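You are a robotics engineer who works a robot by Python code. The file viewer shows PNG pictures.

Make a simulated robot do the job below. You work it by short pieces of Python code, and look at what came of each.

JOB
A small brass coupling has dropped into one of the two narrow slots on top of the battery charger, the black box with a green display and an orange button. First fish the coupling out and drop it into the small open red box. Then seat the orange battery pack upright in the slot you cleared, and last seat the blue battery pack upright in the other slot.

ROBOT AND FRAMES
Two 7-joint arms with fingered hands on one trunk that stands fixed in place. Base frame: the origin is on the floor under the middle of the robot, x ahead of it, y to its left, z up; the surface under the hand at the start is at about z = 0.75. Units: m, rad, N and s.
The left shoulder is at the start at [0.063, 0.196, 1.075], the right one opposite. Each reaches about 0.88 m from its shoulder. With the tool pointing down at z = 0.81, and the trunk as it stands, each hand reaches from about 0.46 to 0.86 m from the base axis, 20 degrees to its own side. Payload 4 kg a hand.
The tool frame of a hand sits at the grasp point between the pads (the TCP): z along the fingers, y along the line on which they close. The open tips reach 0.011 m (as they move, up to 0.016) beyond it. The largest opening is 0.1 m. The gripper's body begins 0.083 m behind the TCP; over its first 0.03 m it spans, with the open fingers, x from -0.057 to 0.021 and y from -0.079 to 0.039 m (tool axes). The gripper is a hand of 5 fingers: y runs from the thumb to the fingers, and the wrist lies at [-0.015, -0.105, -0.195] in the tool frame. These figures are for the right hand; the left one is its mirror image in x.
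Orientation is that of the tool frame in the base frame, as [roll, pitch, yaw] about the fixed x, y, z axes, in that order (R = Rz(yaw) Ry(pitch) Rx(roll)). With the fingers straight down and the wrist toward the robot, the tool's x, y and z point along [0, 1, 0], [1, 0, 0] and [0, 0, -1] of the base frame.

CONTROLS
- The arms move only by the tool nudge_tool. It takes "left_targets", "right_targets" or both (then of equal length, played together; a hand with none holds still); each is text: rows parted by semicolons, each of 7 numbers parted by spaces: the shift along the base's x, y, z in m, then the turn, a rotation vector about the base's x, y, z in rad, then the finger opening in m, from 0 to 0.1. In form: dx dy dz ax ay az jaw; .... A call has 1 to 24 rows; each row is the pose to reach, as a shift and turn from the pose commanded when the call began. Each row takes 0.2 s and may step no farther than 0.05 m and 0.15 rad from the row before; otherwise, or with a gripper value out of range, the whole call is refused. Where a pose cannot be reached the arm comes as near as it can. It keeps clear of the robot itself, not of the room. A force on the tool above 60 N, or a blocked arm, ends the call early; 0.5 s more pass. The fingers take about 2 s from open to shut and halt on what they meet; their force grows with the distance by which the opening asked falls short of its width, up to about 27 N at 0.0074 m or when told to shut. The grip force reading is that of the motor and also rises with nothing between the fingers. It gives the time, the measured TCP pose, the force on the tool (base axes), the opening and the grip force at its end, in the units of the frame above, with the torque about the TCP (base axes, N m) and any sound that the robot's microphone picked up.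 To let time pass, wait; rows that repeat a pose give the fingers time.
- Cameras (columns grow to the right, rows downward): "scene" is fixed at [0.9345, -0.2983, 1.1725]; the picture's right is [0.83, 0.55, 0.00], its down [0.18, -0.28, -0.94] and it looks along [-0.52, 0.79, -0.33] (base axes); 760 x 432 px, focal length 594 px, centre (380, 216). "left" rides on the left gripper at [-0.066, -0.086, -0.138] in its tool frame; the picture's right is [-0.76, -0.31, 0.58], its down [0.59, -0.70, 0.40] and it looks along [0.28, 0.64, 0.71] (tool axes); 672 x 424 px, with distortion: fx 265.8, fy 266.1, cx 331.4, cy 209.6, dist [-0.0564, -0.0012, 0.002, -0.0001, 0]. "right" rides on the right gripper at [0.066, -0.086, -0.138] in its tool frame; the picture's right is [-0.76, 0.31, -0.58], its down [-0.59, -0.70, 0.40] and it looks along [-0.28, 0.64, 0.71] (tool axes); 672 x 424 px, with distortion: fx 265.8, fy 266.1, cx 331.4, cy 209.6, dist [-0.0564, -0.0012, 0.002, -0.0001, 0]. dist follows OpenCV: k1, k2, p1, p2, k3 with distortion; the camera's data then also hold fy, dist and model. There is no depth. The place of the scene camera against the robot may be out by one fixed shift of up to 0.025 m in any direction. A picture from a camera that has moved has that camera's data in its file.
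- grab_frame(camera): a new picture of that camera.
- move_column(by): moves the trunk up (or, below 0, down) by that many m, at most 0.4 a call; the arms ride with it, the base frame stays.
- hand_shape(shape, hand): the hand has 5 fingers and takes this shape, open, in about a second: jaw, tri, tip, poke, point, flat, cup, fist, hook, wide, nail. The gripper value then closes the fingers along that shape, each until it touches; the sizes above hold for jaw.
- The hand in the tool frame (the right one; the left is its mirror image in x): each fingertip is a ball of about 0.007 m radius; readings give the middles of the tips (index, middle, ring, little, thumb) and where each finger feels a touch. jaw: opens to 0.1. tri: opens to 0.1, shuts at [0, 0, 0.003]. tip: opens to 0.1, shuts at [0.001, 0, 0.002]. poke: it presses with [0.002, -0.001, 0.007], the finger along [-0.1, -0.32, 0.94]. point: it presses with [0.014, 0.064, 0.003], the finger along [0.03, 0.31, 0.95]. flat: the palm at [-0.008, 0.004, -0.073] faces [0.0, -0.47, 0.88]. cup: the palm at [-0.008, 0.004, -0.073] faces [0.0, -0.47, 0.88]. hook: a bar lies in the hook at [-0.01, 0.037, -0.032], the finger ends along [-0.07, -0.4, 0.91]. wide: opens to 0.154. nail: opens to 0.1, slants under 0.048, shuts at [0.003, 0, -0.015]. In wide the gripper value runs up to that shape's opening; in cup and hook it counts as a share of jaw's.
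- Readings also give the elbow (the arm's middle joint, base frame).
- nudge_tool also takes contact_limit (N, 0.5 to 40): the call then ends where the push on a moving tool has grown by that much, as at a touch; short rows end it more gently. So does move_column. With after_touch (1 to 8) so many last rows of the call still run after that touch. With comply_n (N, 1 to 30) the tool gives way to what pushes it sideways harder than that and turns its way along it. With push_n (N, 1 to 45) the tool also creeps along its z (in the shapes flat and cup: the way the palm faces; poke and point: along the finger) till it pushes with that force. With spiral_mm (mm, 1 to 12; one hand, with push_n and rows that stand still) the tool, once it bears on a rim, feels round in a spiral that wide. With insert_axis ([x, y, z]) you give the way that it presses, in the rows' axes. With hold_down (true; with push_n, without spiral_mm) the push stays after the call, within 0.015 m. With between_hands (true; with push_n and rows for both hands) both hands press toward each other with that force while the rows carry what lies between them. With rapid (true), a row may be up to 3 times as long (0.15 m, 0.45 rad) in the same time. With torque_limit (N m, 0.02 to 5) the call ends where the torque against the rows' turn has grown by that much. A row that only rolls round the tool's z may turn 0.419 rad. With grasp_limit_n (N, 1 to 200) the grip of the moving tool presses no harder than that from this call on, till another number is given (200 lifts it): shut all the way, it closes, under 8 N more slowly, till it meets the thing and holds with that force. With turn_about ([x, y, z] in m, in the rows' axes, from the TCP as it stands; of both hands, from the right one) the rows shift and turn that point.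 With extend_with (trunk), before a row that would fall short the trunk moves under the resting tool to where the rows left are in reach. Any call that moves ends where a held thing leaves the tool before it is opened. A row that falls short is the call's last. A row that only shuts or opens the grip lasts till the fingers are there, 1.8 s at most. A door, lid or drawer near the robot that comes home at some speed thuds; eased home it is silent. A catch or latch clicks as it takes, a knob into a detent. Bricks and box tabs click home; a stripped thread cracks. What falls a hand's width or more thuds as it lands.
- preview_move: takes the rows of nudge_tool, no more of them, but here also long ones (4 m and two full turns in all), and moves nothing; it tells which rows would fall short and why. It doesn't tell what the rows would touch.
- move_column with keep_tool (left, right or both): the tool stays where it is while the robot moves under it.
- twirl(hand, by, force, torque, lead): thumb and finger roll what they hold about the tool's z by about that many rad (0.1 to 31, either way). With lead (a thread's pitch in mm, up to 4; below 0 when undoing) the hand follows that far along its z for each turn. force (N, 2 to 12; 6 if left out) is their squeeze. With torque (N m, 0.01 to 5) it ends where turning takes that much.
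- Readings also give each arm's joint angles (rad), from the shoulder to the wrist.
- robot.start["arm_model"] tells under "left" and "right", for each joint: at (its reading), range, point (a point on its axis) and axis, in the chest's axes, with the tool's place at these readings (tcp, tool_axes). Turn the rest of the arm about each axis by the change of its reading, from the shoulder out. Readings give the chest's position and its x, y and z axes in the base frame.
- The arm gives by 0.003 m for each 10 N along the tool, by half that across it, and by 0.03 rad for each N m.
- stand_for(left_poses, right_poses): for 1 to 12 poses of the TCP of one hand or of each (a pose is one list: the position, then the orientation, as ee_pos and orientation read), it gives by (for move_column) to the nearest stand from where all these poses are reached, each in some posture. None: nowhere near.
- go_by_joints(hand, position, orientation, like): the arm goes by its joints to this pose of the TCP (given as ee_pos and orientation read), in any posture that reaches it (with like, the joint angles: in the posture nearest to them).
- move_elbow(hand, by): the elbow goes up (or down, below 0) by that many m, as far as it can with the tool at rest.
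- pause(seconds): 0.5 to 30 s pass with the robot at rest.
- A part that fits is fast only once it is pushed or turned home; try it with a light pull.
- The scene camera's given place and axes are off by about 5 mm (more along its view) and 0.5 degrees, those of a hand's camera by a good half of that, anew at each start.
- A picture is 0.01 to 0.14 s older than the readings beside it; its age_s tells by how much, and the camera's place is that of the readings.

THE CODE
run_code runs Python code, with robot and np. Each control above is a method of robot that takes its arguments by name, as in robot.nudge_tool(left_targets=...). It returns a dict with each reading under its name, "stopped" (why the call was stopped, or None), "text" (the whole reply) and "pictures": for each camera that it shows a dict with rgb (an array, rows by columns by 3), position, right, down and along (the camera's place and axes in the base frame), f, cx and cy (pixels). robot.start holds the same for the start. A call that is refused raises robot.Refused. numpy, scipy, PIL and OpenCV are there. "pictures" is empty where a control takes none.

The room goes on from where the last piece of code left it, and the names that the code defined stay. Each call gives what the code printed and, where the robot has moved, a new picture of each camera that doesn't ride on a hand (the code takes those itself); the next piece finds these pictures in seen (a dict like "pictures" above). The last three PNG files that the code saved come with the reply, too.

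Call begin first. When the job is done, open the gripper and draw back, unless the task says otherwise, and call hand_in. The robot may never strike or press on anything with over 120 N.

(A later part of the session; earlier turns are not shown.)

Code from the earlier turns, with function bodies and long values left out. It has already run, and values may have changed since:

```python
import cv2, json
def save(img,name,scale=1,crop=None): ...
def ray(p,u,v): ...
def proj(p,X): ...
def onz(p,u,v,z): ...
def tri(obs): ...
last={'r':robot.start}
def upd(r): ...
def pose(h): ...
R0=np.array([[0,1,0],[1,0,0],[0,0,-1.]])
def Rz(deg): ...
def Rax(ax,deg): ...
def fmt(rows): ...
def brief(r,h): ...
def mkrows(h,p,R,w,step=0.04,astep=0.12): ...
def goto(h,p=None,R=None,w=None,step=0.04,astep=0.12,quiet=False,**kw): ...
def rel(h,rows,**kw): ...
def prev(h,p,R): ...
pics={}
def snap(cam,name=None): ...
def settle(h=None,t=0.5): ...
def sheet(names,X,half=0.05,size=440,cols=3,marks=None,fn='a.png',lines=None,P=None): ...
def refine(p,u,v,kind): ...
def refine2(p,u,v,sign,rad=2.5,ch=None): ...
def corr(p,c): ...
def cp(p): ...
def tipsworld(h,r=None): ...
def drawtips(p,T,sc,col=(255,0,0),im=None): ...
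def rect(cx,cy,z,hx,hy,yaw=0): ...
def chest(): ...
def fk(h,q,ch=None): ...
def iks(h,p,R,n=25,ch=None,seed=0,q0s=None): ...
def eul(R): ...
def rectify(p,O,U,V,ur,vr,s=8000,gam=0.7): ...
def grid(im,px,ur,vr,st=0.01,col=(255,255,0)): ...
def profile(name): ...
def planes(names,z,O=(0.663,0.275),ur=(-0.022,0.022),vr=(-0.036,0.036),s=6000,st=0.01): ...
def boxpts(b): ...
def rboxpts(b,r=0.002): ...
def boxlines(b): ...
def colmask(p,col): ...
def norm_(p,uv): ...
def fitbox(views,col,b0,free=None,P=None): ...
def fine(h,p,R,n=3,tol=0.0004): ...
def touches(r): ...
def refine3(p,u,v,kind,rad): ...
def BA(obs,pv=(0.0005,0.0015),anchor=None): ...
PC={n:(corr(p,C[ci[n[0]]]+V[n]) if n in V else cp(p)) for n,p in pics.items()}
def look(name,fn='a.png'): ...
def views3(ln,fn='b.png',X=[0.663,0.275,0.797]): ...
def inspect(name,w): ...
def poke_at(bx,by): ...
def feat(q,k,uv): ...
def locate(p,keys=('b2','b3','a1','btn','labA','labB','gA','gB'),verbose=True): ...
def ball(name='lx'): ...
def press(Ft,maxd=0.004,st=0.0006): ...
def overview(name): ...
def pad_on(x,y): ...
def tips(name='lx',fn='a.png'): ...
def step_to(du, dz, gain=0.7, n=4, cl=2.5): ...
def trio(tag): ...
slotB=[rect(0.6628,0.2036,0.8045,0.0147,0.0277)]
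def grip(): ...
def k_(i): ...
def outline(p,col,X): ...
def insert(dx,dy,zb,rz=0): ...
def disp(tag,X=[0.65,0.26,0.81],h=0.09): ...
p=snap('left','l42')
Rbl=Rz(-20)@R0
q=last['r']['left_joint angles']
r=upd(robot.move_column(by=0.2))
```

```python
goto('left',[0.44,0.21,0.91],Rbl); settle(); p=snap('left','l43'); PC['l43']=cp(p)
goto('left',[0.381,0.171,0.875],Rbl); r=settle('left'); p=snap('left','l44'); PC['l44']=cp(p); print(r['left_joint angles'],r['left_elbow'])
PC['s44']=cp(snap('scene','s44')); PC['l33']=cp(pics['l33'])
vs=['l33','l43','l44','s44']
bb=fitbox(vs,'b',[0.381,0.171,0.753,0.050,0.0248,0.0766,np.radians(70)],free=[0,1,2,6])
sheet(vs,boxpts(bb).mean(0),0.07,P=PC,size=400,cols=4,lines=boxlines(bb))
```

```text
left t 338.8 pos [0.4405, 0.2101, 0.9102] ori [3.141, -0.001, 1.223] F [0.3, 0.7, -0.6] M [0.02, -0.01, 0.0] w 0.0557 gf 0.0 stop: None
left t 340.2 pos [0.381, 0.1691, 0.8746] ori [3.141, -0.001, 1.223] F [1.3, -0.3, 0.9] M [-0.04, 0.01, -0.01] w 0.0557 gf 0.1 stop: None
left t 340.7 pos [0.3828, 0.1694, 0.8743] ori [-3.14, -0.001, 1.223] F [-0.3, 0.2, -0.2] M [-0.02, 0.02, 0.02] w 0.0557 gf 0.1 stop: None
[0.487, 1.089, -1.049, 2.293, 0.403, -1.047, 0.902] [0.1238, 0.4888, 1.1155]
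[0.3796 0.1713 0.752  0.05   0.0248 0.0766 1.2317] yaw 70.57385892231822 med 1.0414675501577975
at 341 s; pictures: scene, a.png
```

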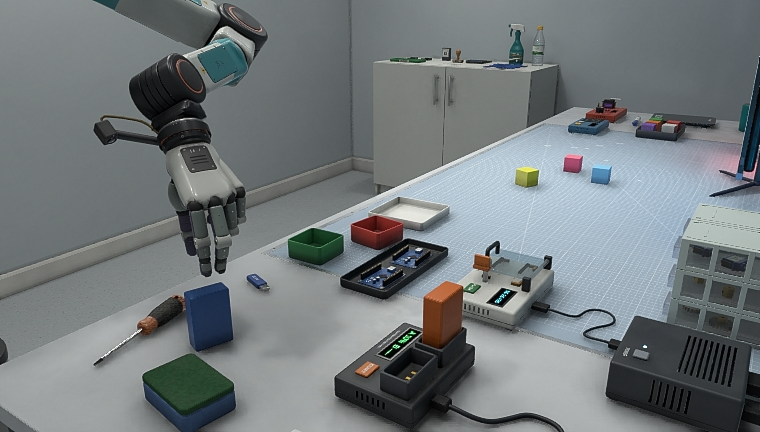

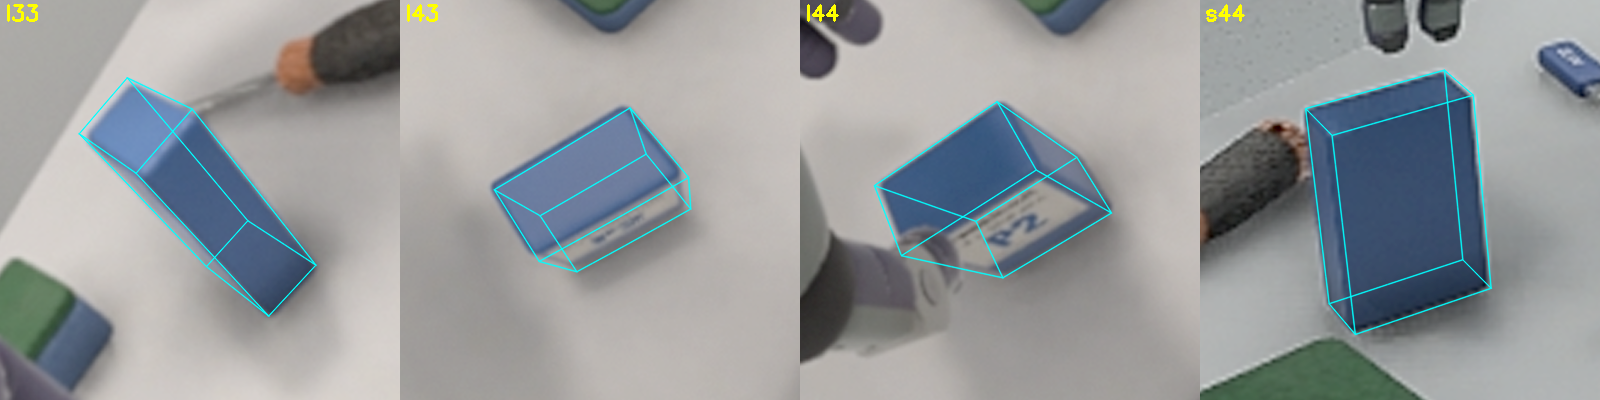

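```python
Rbl=Rz(70.5-90)@R0
tg=np.array([0.3800,0.1712,0.8155])+0.002*Rbl[:,1]
goto('left',tg+[0,0,0.035],Rbl); settle()
r=goto('left',tg,Rbl,step=0.005,contact_limit=3); r=settle('left'); print(touches(r),r['left_joint angles'])
p=snap('left','l45'); PC['l45']=cp(p)
b=fitbox(['l45'],'b',bb,free=[0,1]); pin=p['R'].T@(np.array([b[0],b[1],tg[2]])-p['tcp']); print('pack in tool',pin)
sheet(['l45'],tg-[0,0,0.02],0.08,P=PC,lines=boxlines(b),cols=1,size=700)
```

```text
left t 341.4 pos [0.3801, 0.1712, 0.8513] ori [-3.14, -0.001, 1.223] F [0.4, -0.2, -0.1] M [-0.02, -0.02, -0.01] w 0.0557 gf 0.1 stop: None
left t 343.7 pos [0.3831, 0.1713, 0.8157] ori [-3.14, 0.0, 1.232] F [-0.2, -0.2, 0.1] M [0.02, 0.02, -0.01] w 0.0557 gf 0.1 stop: None
left t 344.2 pos [0.3831, 0.1714, 0.8159] ori [-3.14, 0.0, 1.232] F [-0.6, 0.2, 1.0] M [0.0, -0.02, -0.02] w 0.0557 gf 0.0 stop: None
['left_mean force: [0.19, -0.27, -0.13]', 'right_mean force: [-0.53, 0.12, -0.16]'] [0.398, 1.03, -1.077, 2.159, 0.279, -0.939, 0.918]
[0.3798 0.1725 0.752  0.05   0.0248 0.0766 1.2317] yaw 70.57385892231822 med 1.2145351791894665
pack in tool [-0.0001 -0.0035  0.0004]
at 344 s; pictures: scene, a.png
```

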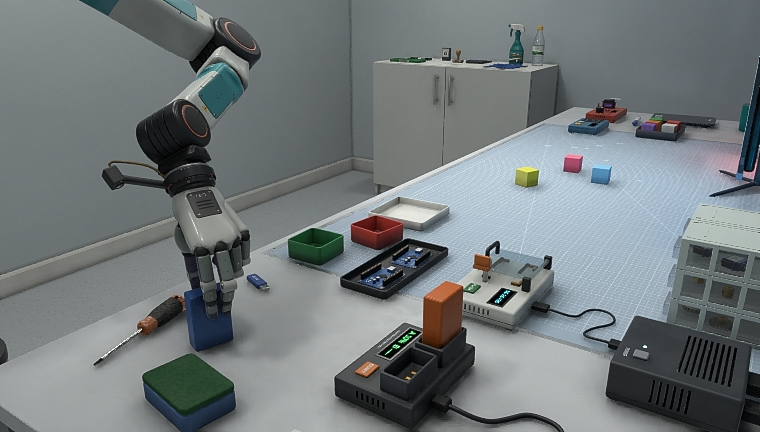

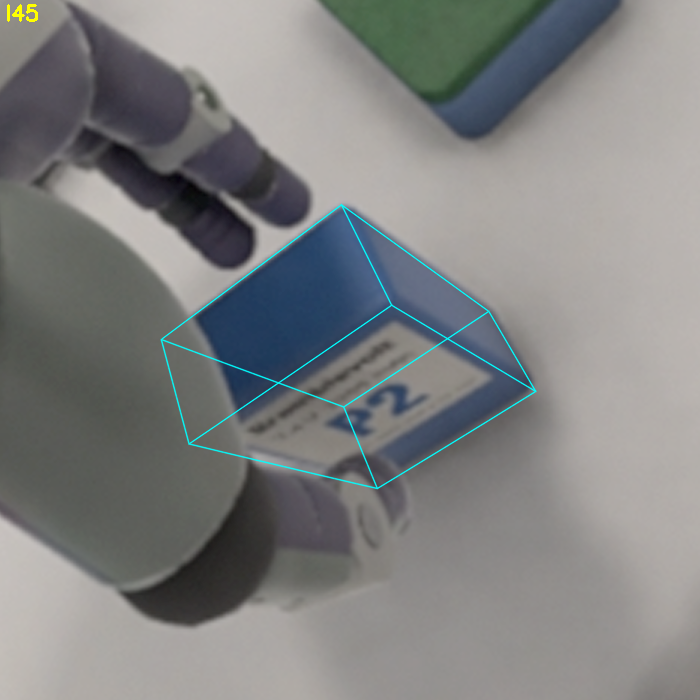

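```python
d=-0.0015*Rbl[:,1]
rel('left',[[d[0],d[1],0,0,0,0,0.055]]); settle()
r=grip()
if all(r['left_touch'][i] for i in (0,1,4)):
    r=rel('left',[[0,0,z,0,0,0,0.0] for z in (0.002,0.005,0.01,0.02,0.03)]); r=settle('left'); print(touches(r))
    goto('left',[0.41,0.18,0.897],Rbl,step=0.02,astep=0.08)
    prev('left',[0.668,0.2036,0.895],R0)
    r=goto('left',[0.58,0.2036,0.897],R0,step=0.02,astep=0.06)
    r=goto('left',[0.668,0.2036,0.895],R0,step=0.02,astep=0.06); r=settle('left'); print(touches(r),r['left_joint angles'])
    prev('right',[0.66,-0.04,0.91],Rz(50)@R0)
```

```text
left t 344.9 pos [0.3805, 0.1735, 0.8155] ori [-3.14, 0.0, 1.234] F [0.2, 0.5, 0.3] M [0.02, 0.01, -0.02] w 0.0557 gf 0.1 stop: None
left t 346.9 pos [0.3793, 0.1733, 0.8148] ori [-3.14, -0.002, 1.232] F [0.3, -1.1, -0.2] M [-0.02, -0.03, 0.03] w 0.0346 gf 0.2 stop: None
['left_mean force: [-0.11, 0.13, 0.08]', 'right_mean force: [-0.02, 0.05, 0.09]']
left t 348.0 pos [0.3794, 0.1732, 0.8148] ori [-3.14, -0.002, 1.232] F [0.6, 0.1, 1.1] M [0.02, 0.03, 0.0] w 0.0218 gf 5.4 stop: None
left t 349.3 pos [0.3796, 0.1735, 0.8149] ori [-3.14, -0.002, 1.231] F [-0.1, -0.8, -0.2] M [0.01, 0.0, 0.03] w 0.0205 gf 11.6 stop: None
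left t 349.8 pos [0.3796, 0.1736, 0.8149] ori [-3.14, -0.002, 1.231] F [-0.1, 0.3, 1.1] M [0.02, -0.02, 0.01] w 0.0205 gf 11.9 stop: None
['left_mean force: [0.05, -0.02, 0.23]', 'left_touch: [[-0.0093, 0.0113, 0.0045], [0.0094, 0.012, 0.0037], -, -, [0.0005, -0.0143, 0.0034]]', 'right_mean force: [0.11, -0.42, 0.2]'] [[-0.0092, 0.0165, 0.0034], [0.0077, 0.0165, 0.0025], [0.0228, -0.0195, -0.0543], [0.0316, -0.0174, -0.0627], [0.0001, -0.0206, 0.003]]
left t 351.3 pos [0.3795, 0.1753, 0.8474] ori [-3.14, -0.002, 1.232] F [-0.2, -0.8, -1.1] M [0.02, 0.01, 0.01] w 0.0205 gf 12.3 stop: None
left t 351.8 pos [0.3804, 0.1716, 0.8468] ori [-3.14, -0.003, 1.231] F [0.2, 0.8, -0.9] M [-0.01, -0.05, -0.02] w 0.0205 gf 11.6 stop: None
['left_mean force: [0.14, 0.14, -1.44]', 'left_touch: [[-0.0095, 0.0113, 0.004], [0.0086, 0.0123, 0.0038], -, -, [0.0002, -0.0148, 0.0031]]', 'right_mean force: [-0.87, 0.4, 0.02]']
left t 353.1 pos [0.4099, 0.182, 0.8954] ori [-3.139, -0.002, 1.232] F [-0.3, 0.7, -1.2] M [0.0, 0.0, 0.0] w 0.0205 gf 11.9 stop: None
every row is in reach
left fingertips at the last pose, as now bent (base frame): [[0.684, 0.194, 0.892], [0.685, 0.211, 0.893], [0.649, 0.226, 0.95], [0.651, 0.235, 0.958], [0.648, 0.203, 0.893]]
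left t 355.5 pos [0.5783, 0.2016, 0.899] ori [-3.142, 0.005, 1.571] F [0.3, 0.4, -1.9] M [-0.01, 0.0, -0.03] w 0.0205 gf 12.2 stop: None
left t 357.0 pos [0.6703, 0.205, 0.8955] ori [3.139, 0.002, 1.571] F [-0.2, 0.5, -1.4] M [0.0, 0.01, 0.0] w 0.0205 gf 12.1 stop: None
left t 357.5 pos [0.67, 0.205, 0.8952] ori [3.137, 0.0, 1.571] F [0.1, -0.7, -0.3] M [0.02, 0.0, -0.01] w 0.0205 gf 11.7 stop: None
['left_mean force: [0.18, 0.06, -1.42]', 'left_touch: [[-0.0089, 0.0106, 0.0033], [0.0081, 0.0118, 0.0044], -, -, [0.0001, -0.0151, 0.003]]', 'right_mean force: [-0.22, 0.15, 0.24]'] [0.944, 0.572, -0.984, 1.281, 0.63, -1.037, 0.646]
every row is in reach
right fingertips at the last pose, as now bent (base frame): [[0.675, -0.012, 0.905], [0.688, -0.023, 0.905], [0.701, -0.032, 0.908], [0.714, -0.042, 0.922], [0.638, -0.065, 0.906]]
at 357 s; pictures: scene
```

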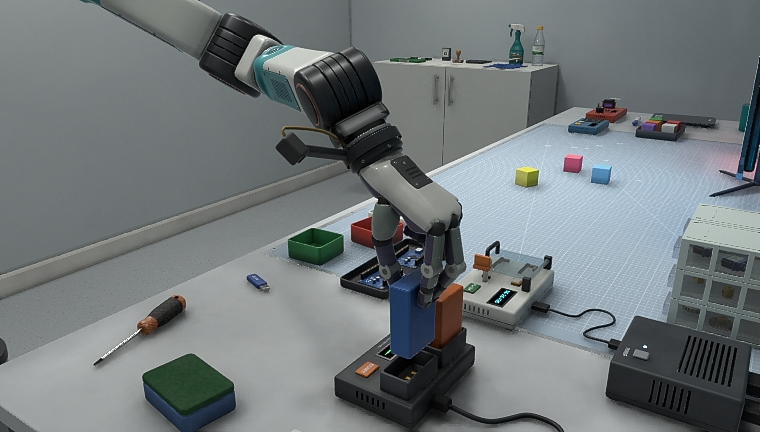

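```python
goto('right',[0.58,-0.12,1.0],Rz(35)@R0)
goto('right',[0.64,-0.035,0.905],Rz(50)@R0); settle()
def trio(tag):
    p=snap('left','l'+tag); PC['l'+tag]=locate(p,('btn','labA','labB'))
    p=snap('right','r'+tag); PC['r'+tag]=locate(p,('btn','labA','labB','b2','b3'))
    p=snap('scene','s'+tag); PC['s'+tag]=cp(p)
    return ['l'+tag,'r'+tag,'s'+tag]
vs=trio('46')
b1=fitbox(vs,'b',[0.665,0.205,0.832,0.050,0.0248,0.0766,np.pi/2,0.001,0.001],free=[0,1,2,6])
bp=fitbox(vs,'b',b1,free=[0,1,2,6,7,8])
sheet(vs,[0.663,0.2036,0.84],0.075,P=PC,size=520,lines=boxlines(bp)+slotB)
```

```text
right t 359.1 pos [0.5794, -0.1197, 0.9993] ori [-3.14, 0.0, 2.179] F [0.5, 0.2, 0.6] M [0.01, 0.04, 0.0] w 0.0511 gf 0.1 stop: None
right t 360.3 pos [0.6386, -0.0354, 0.9055] ori [-3.135, -0.001, 2.439] F [0.6, -0.4, 0.2] M [0.02, 0.0, 0.01] w 0.0511 gf 0.1 stop: None
used ['btn', 'labA', 'labB'] res 2.2 tcp read [0.6693 0.2034 0.8947] vis [0.6688 0.205  0.8926]
used ['btn', 'labA', 'labB', 'b2'] res 1.3 tcp read [ 0.6402 -0.0352  0.9053] vis [ 0.6389 -0.0339  0.9059]
[0.6664 0.202  0.8296 0.05   0.0248 0.0766 1.5587 0.001  0.001 ] yaw 89.30575892493779 med 0.6442130975679561
[ 0.6674  0.2009  0.8302  0.05    0.0248  0.0766  1.5628 -0.0172 -0.0259] yaw 89.54199501176613 med 0.36079590743364065
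at 361 s; pictures: scene, a.png
```

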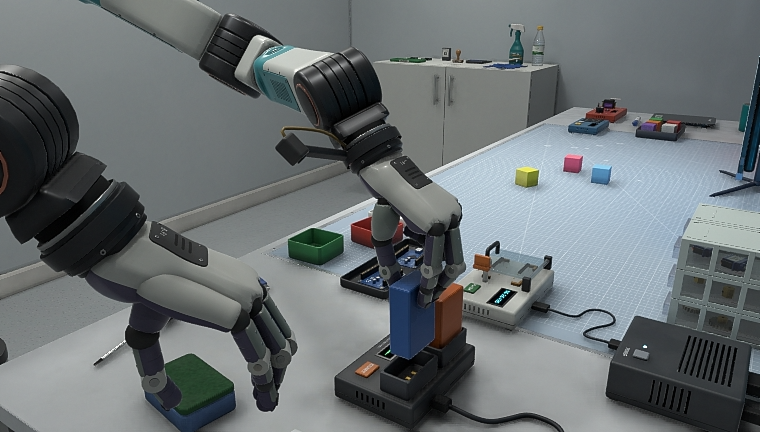

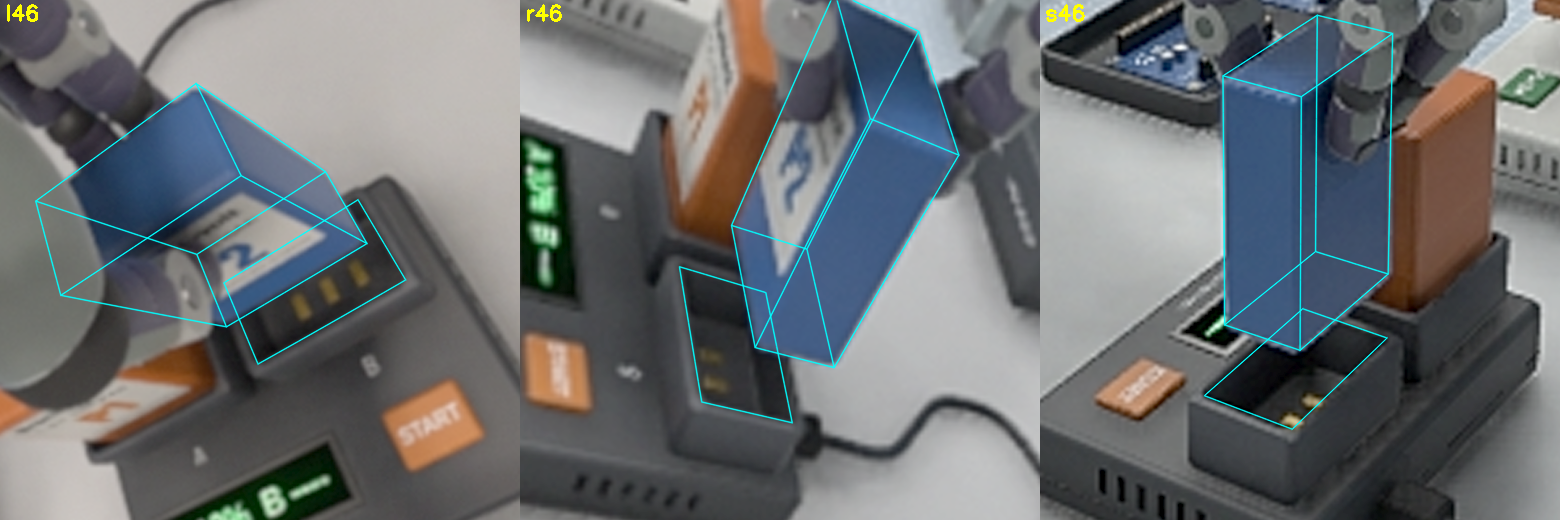

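```python
rows=[[-0.003*k_(i),0.0016*k_(i),-0.019*(i+1)/6,0.012*k_(i),0.02*k_(i),0.006*k_(i),0] for i in range(6)]
r=rel('left',rows,contact_limit=3); r=settle('left'); print(touches(r))
vs=trio('47')
b1=fitbox(vs,'b',[0.663,0.2036,0.811,0.050,0.0248,0.0766,np.pi/2,-0.003,-0.003],free=[0,1,2,6])
bp=fitbox(vs,'b',b1,free=[0,1,2,6,7,8])
sheet(vs,[0.663,0.2036,0.83],0.07,P=PC,size=520,lines=boxlines(bp)+slotB)
```

```text
left t 362.5 pos [0.6679, 0.2062, 0.8745] ori [-3.123, -0.016, 1.572] F [0.0, -1.0, -1.5] M [0.01, 0.01, -0.01] w 0.0205 gf 12.5 stop: None
left t 363.0 pos [0.6675, 0.2058, 0.8744] ori [-3.123, -0.016, 1.572] F [-0.7, -0.1, -1.4] M [0.0, 0.02, 0.0] w 0.0205 gf 11.9 stop: None
['left_mean force: [0.01, -0.42, -1.09]', 'left_touch: [[-0.0081, 0.0115, 0.0036], [0.0077, 0.0126, 0.004], -, -, [0.0, -0.0147, 0.0031]]', 'right_mean force: [0.02, -0.21, 0.34]']
used ['btn', 'labA', 'labB'] res 1.7 tcp read [0.6675 0.2058 0.8744] vis [0.6657 0.2066 0.8734]
used ['btn', 'labA', 'labB', 'b2'] res 6.3 tcp read [ 0.6402 -0.0353  0.9053] vis [ 0.6389 -0.034   0.906 ]
[ 0.6631  0.2034  0.8109  0.05    0.0248  0.0766  1.5614 -0.003  -0.003 ] yaw 89.46037439260735 med 0.28282042865617996
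[ 0.6631  0.2034  0.8109  0.05    0.0248  0.0766  1.5612 -0.0043 -0.003 ] yaw 89.44831618800043 med 0.29076069184844755
at 363 s; pictures: scene, a.png
```

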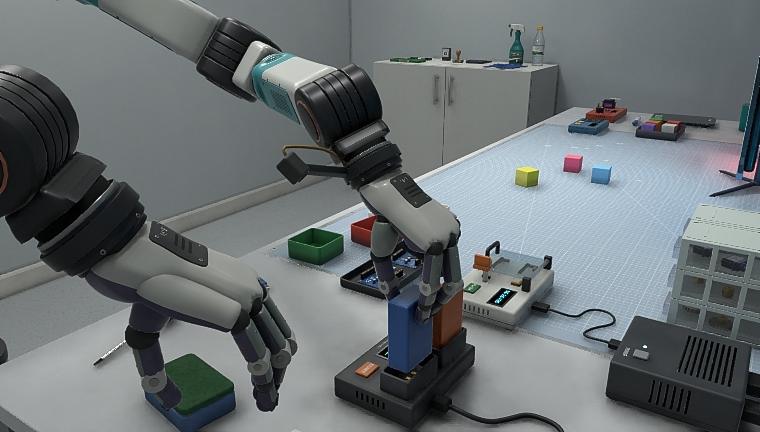

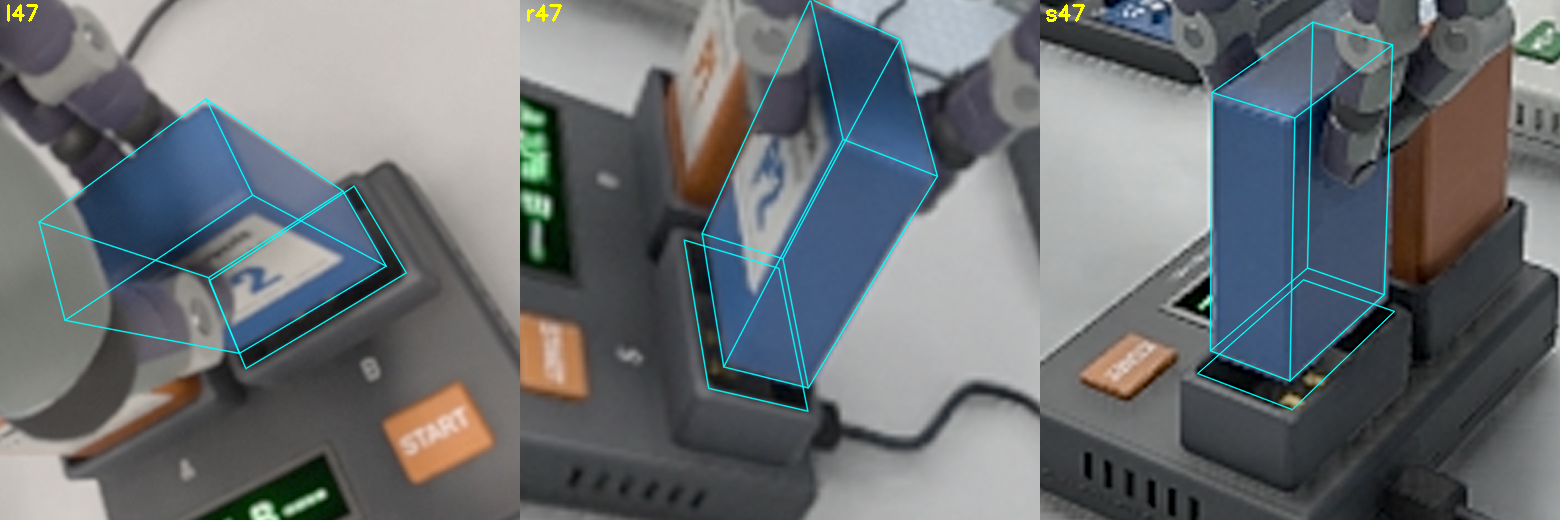

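```python
r=insert(-0.0002,0.0002,0.811,0.004)
disp('48',[0.64,0.235,0.81],0.09)
```

```text
left t 367.2 pos [0.6684, 0.2056, 0.8504] ori [-3.121, -0.015, 1.58] F [-0.5, 0.0, 0.5] M [0.01, 0.0, 0.01] w 0.0206 gf 12.3 stop: stopped in row 19 (left hand): the force on the tool changed by as much as was asked; the commanded pose now lies on the row's line, as far along as the tool got
left t 367.7 pos [0.6668, 0.2059, 0.8502] ori [-3.121, -0.015, 1.58] F [-0.1, -0.3, 0.0] M [-0.02, 0.03, 0.01] w 0.0206 gf 12.3 stop: None
['left_mean force: [-0.35, 0.36, -0.36]', 'left_touch: [[-0.0091, 0.0105, 0.0036], [0.0086, 0.0124, 0.004], -, -, [-0.0015, -0.0144, 0.0028]]', 'right_mean force: [0.55, -0.11, 0.07]']
at 368 s; pictures: scene, a.png
```

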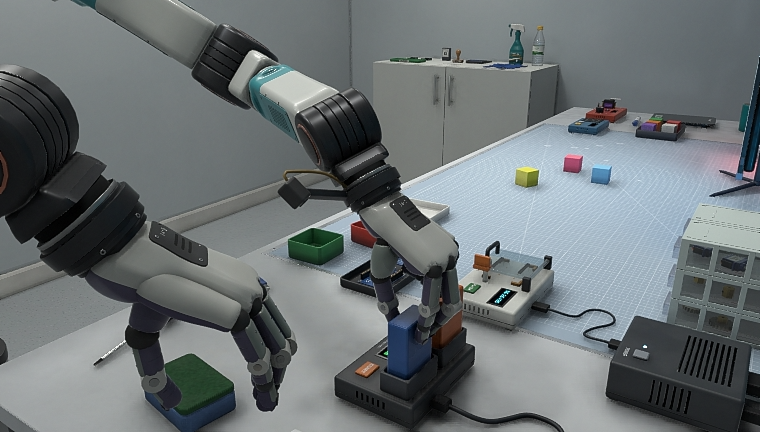

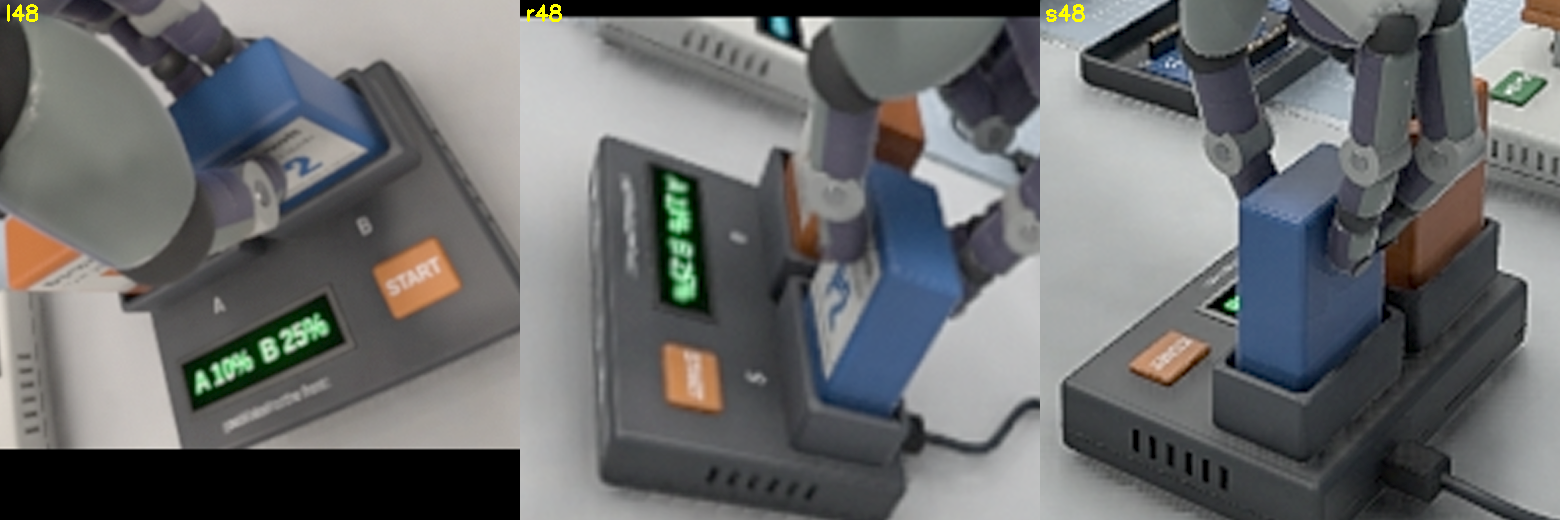

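```python
r=rel('left',[[0,0,-0.0005*(i+1),0,0,0,0] for i in range(10)],contact_limit=5); r=settle('left'); print(touches(r))
r=rel('left',[[0,0,0.0006,0,0,0,0]]); settle()
r=rel('left',[[0,0,0,0,0,0,0.055]]); r=settle('left'); print(touches(r))
r=rel('left',[[0,0,0.01*(i+1),0,0,0,0.055] for i in range(8)],contact_limit=3); print(touches(r))
goto('left',[0.60,0.36,0.96],Rz(-10)@R0); settle()
disp('49',[0.65,0.24,0.81],0.10)
PC['l49']=locate(pics['l49'],('btn','labA','labB')); PC['r49']=locate(pics['r49'],('btn','labA','labB'))
```

```text
left t 369.7 pos [0.6672, 0.2062, 0.8511] ori [-3.121, -0.015, 1.58] F [-1.0, -0.3, 0.8] M [0.04, 0.08, 0.03] w 0.0206 gf 12.6 stop: stopped in row 7 (left hand): the force on the tool changed by as much as was asked; the commanded pose now lies on the row's line, as far along as the tool got
left t 370.2 pos [0.6672, 0.2061, 0.8511] ori [-3.121, -0.015, 1.58] F [-0.4, 0.2, 0.3] M [-0.01, 0.02, -0.03] w 0.0206 gf 11.9 stop: None
['left_mean force: [-0.03, -0.49, 0.43]', 'left_touch: [[-0.0101, 0.0106, 0.0039], [0.0082, 0.0127, 0.0032], -, -, [-0.0018, -0.0137, 0.0033]]', 'right_mean force: [-0.1, 0.07, 0.04]']
left t 370.4 pos [0.6672, 0.2061, 0.8511] ori [-3.121, -0.015, 1.58] F [-0.5, 0.1, 0.2] M [0.01, 0.03, -0.03] w 0.0206 gf 11.6 stop: None
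left t 372.8 pos [0.6673, 0.2061, 0.851] ori [-3.121, -0.015, 1.58] F [0.5, 0.6, 0.9] M [-0.02, -0.01, 0.04] w 0.0554 gf 0.2 stop: None
left t 373.3 pos [0.6673, 0.2061, 0.8511] ori [-3.121, -0.015, 1.58] F [1.0, -0.1, -0.6] M [0.01, 0.0, -0.04] w 0.0555 gf 0.1 stop: None
['left_mean force: [0.06, -0.1, 0.0]', 'right_mean force: [0.07, 0.28, -0.29]']
left t 377.0 pos [0.6662, 0.2053, 0.9309] ori [-3.121, -0.015, 1.58] F [-0.6, -0.9, 0.6] M [0.01, 0.0, -0.02] w 0.0555 gf 0.0 stop: None
[]
left t 378.5 pos [0.6008, 0.3598, 0.958] ori [3.133, 0.001, 1.402] F [0.3, -0.5, 0.2] M [-0.04, 0.01, -0.02] w 0.0555 gf 0.2 stop: None
used ['btn', 'labA', 'labB'] res 2.0 tcp read [0.6002 0.3589 0.9596] vis [0.5986 0.3594 0.9569]
used ['btn', 'labA', 'labB'] res 1.0 tcp read [ 0.6401 -0.0352  0.9054] vis [ 0.6387 -0.0341  0.9054]
at 379 s; pictures: scene, a.png
```

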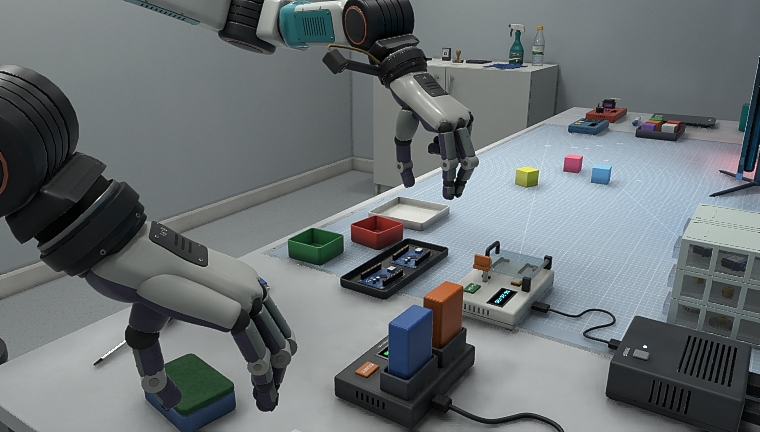

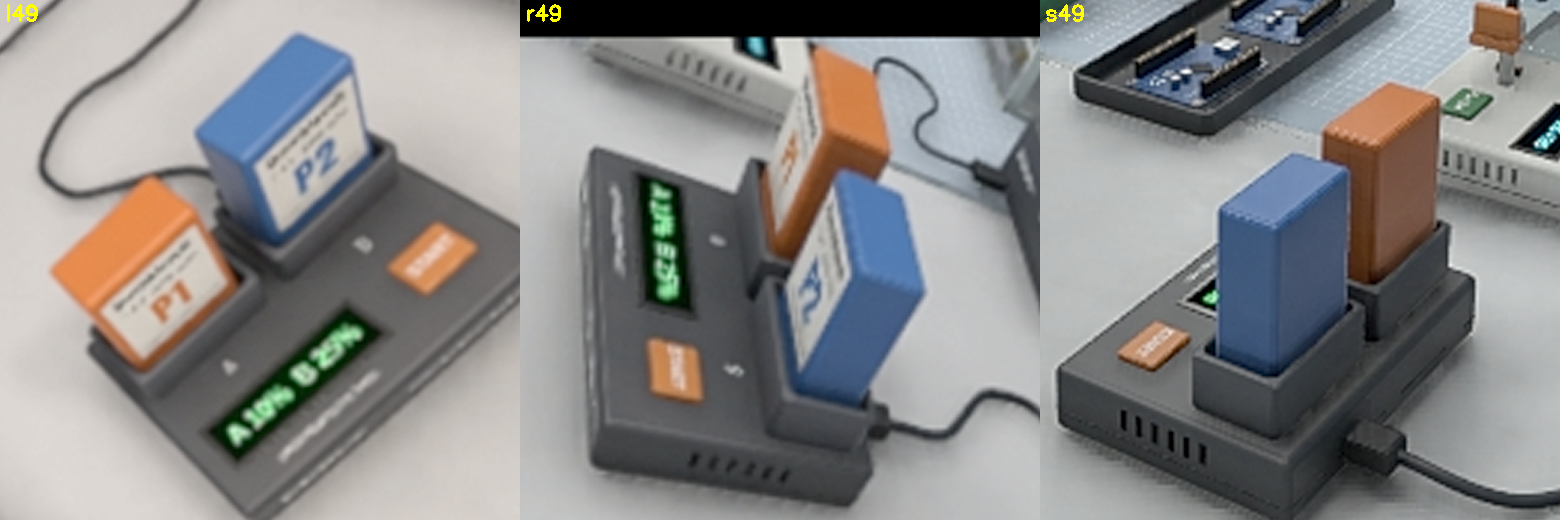

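```python
vs=['l49','r49','s49']
fa=fitbox(vs,'o',[0.663,0.2754,0.785,0.05,0.0248,0.0766,np.pi/2,0.001,0.001],free=[0,1,2])
fb=fitbox(vs,'b',[0.663,0.2036,0.785,0.05,0.0248,0.0766,np.pi/2,0.001,0.001],free=[0,1,2])
goto('right',[0.56,-0.14,1.02],Rz(25)@R0,w=0.1)
goto('right',[0.48,-0.28,1.08],R0)
goto('left',[0.43,0.58,0.97],Rz(-20)@R0,w=0.1); settle()
p=snap('left','l50'); save(p['rgb'],'a.png',2)
goto('left',[0.42,0.48,1.08],R0); r=settle('left',1.0)
ps=snap('scene','s50')
df=np.abs(cv2.GaussianBlur(np.asarray(ps['rgb']).astype(np.float32),(3,3),0)-cv2.GaussianBlur(np.asarray(pics['s0']['rgb']).astype(np.float32),(3,3),0)).max(2)
save(np.clip(df*3,0,255),'b.png',1.5)
```

```text
[0.6647 0.2756 0.7865 0.05   0.0248 0.0766 1.5708 0.001  0.001 ] yaw 90.0 med 0.7319495421599242
[0.6632 0.2038 0.7867 0.05   0.0248 0.0766 1.5708 0.001  0.001 ] yaw 90.0 med 0.4719728655480253
right t 380.5 pos [0.5605, -0.1398, 1.0206] ori [3.136, 0.002, 2.007] F [-0.8, 0.2, -0.4] M [0.0, 0.0, -0.02] w 0.1 gf 0.0 stop: None
right t 382.4 pos [0.4783, -0.2787, 1.0786] ori [-3.14, 0.0, 1.576] F [0.0, -0.4, -0.1] M [0.0, 0.03, 0.01] w 0.1 gf 0.1 stop: None
left t 384.3 pos [0.4306, 0.5829, 0.9685] ori [3.139, 0.0, 1.231] F [-1.0, -0.3, 0.8] M [-0.01, -0.01, -0.03] w 0.0998 gf 0.1 stop: None
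left t 386.2 pos [0.4187, 0.4767, 1.0796] ori [-3.139, 0.002, 1.567] F [-0.1, 0.1, 0.6] M [-0.02, -0.01, 0.0] w 0.0998 gf 0.0 stop: None
left t 387.2 pos [0.4189, 0.4775, 1.082] ori [-3.139, 0.002, 1.567] F [-0.1, 0.9, -0.7] M [0.01, 0.0, 0.0] w 0.0998 gf 0.1 stop: None
at 387 s; pictures: scene, a.png, b.png
```

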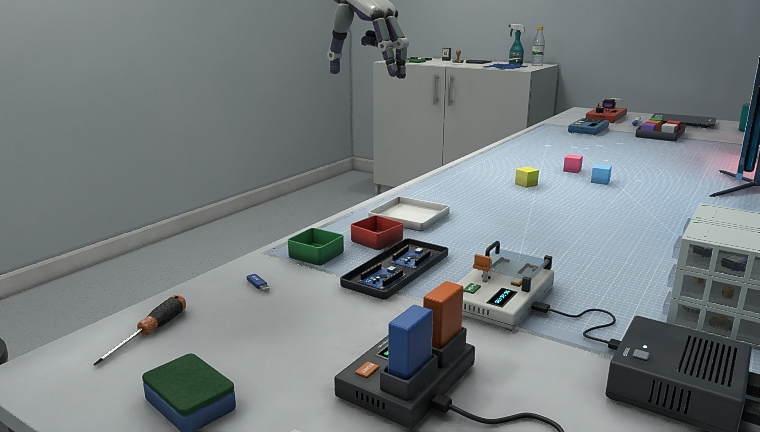

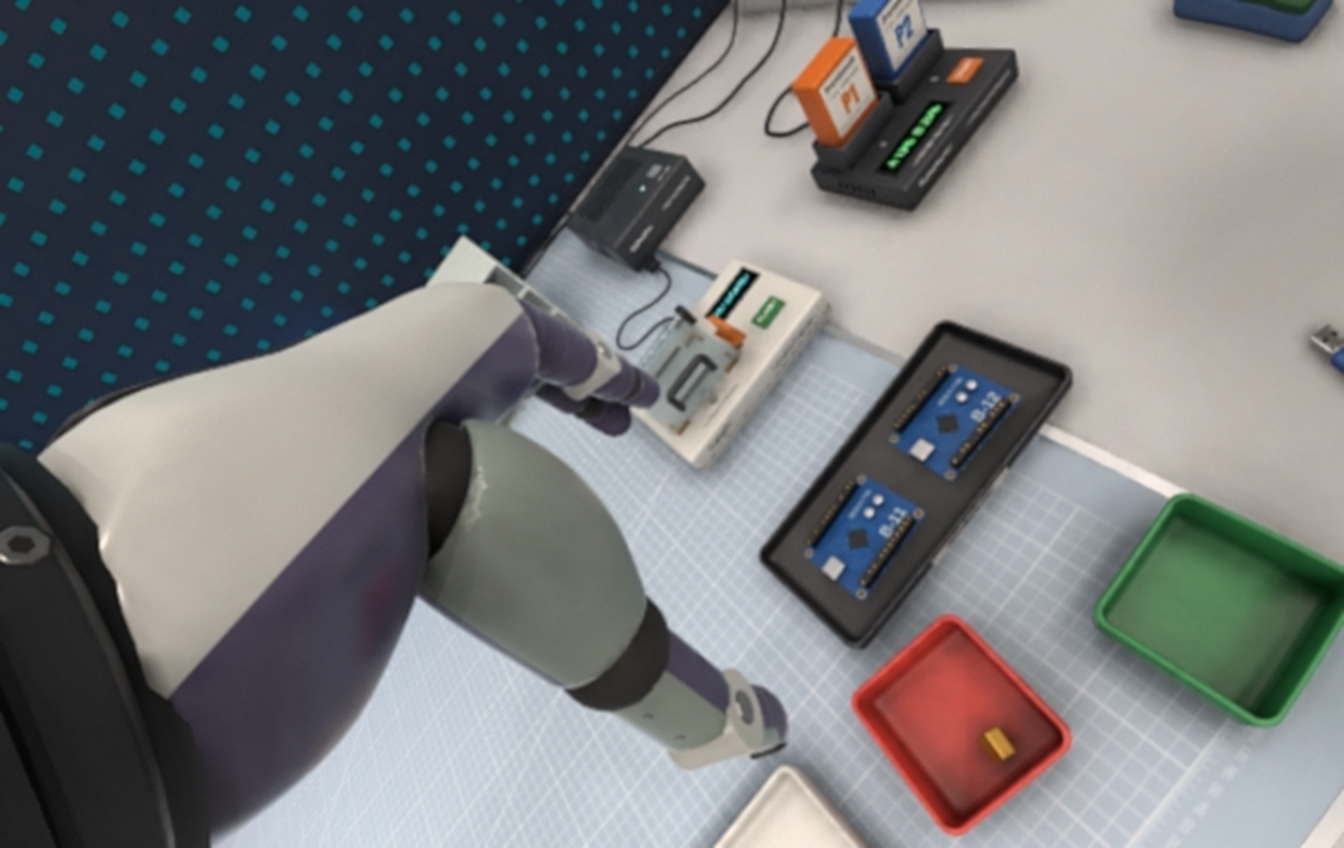

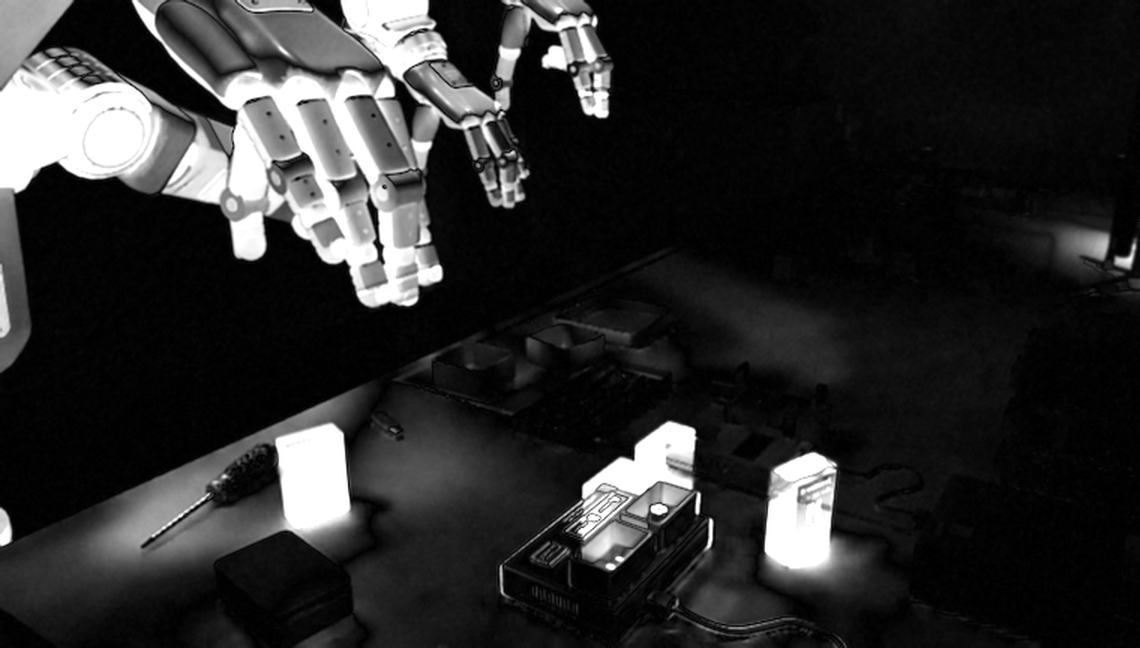

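Request:
hand_in()

```text
Handed in.
```

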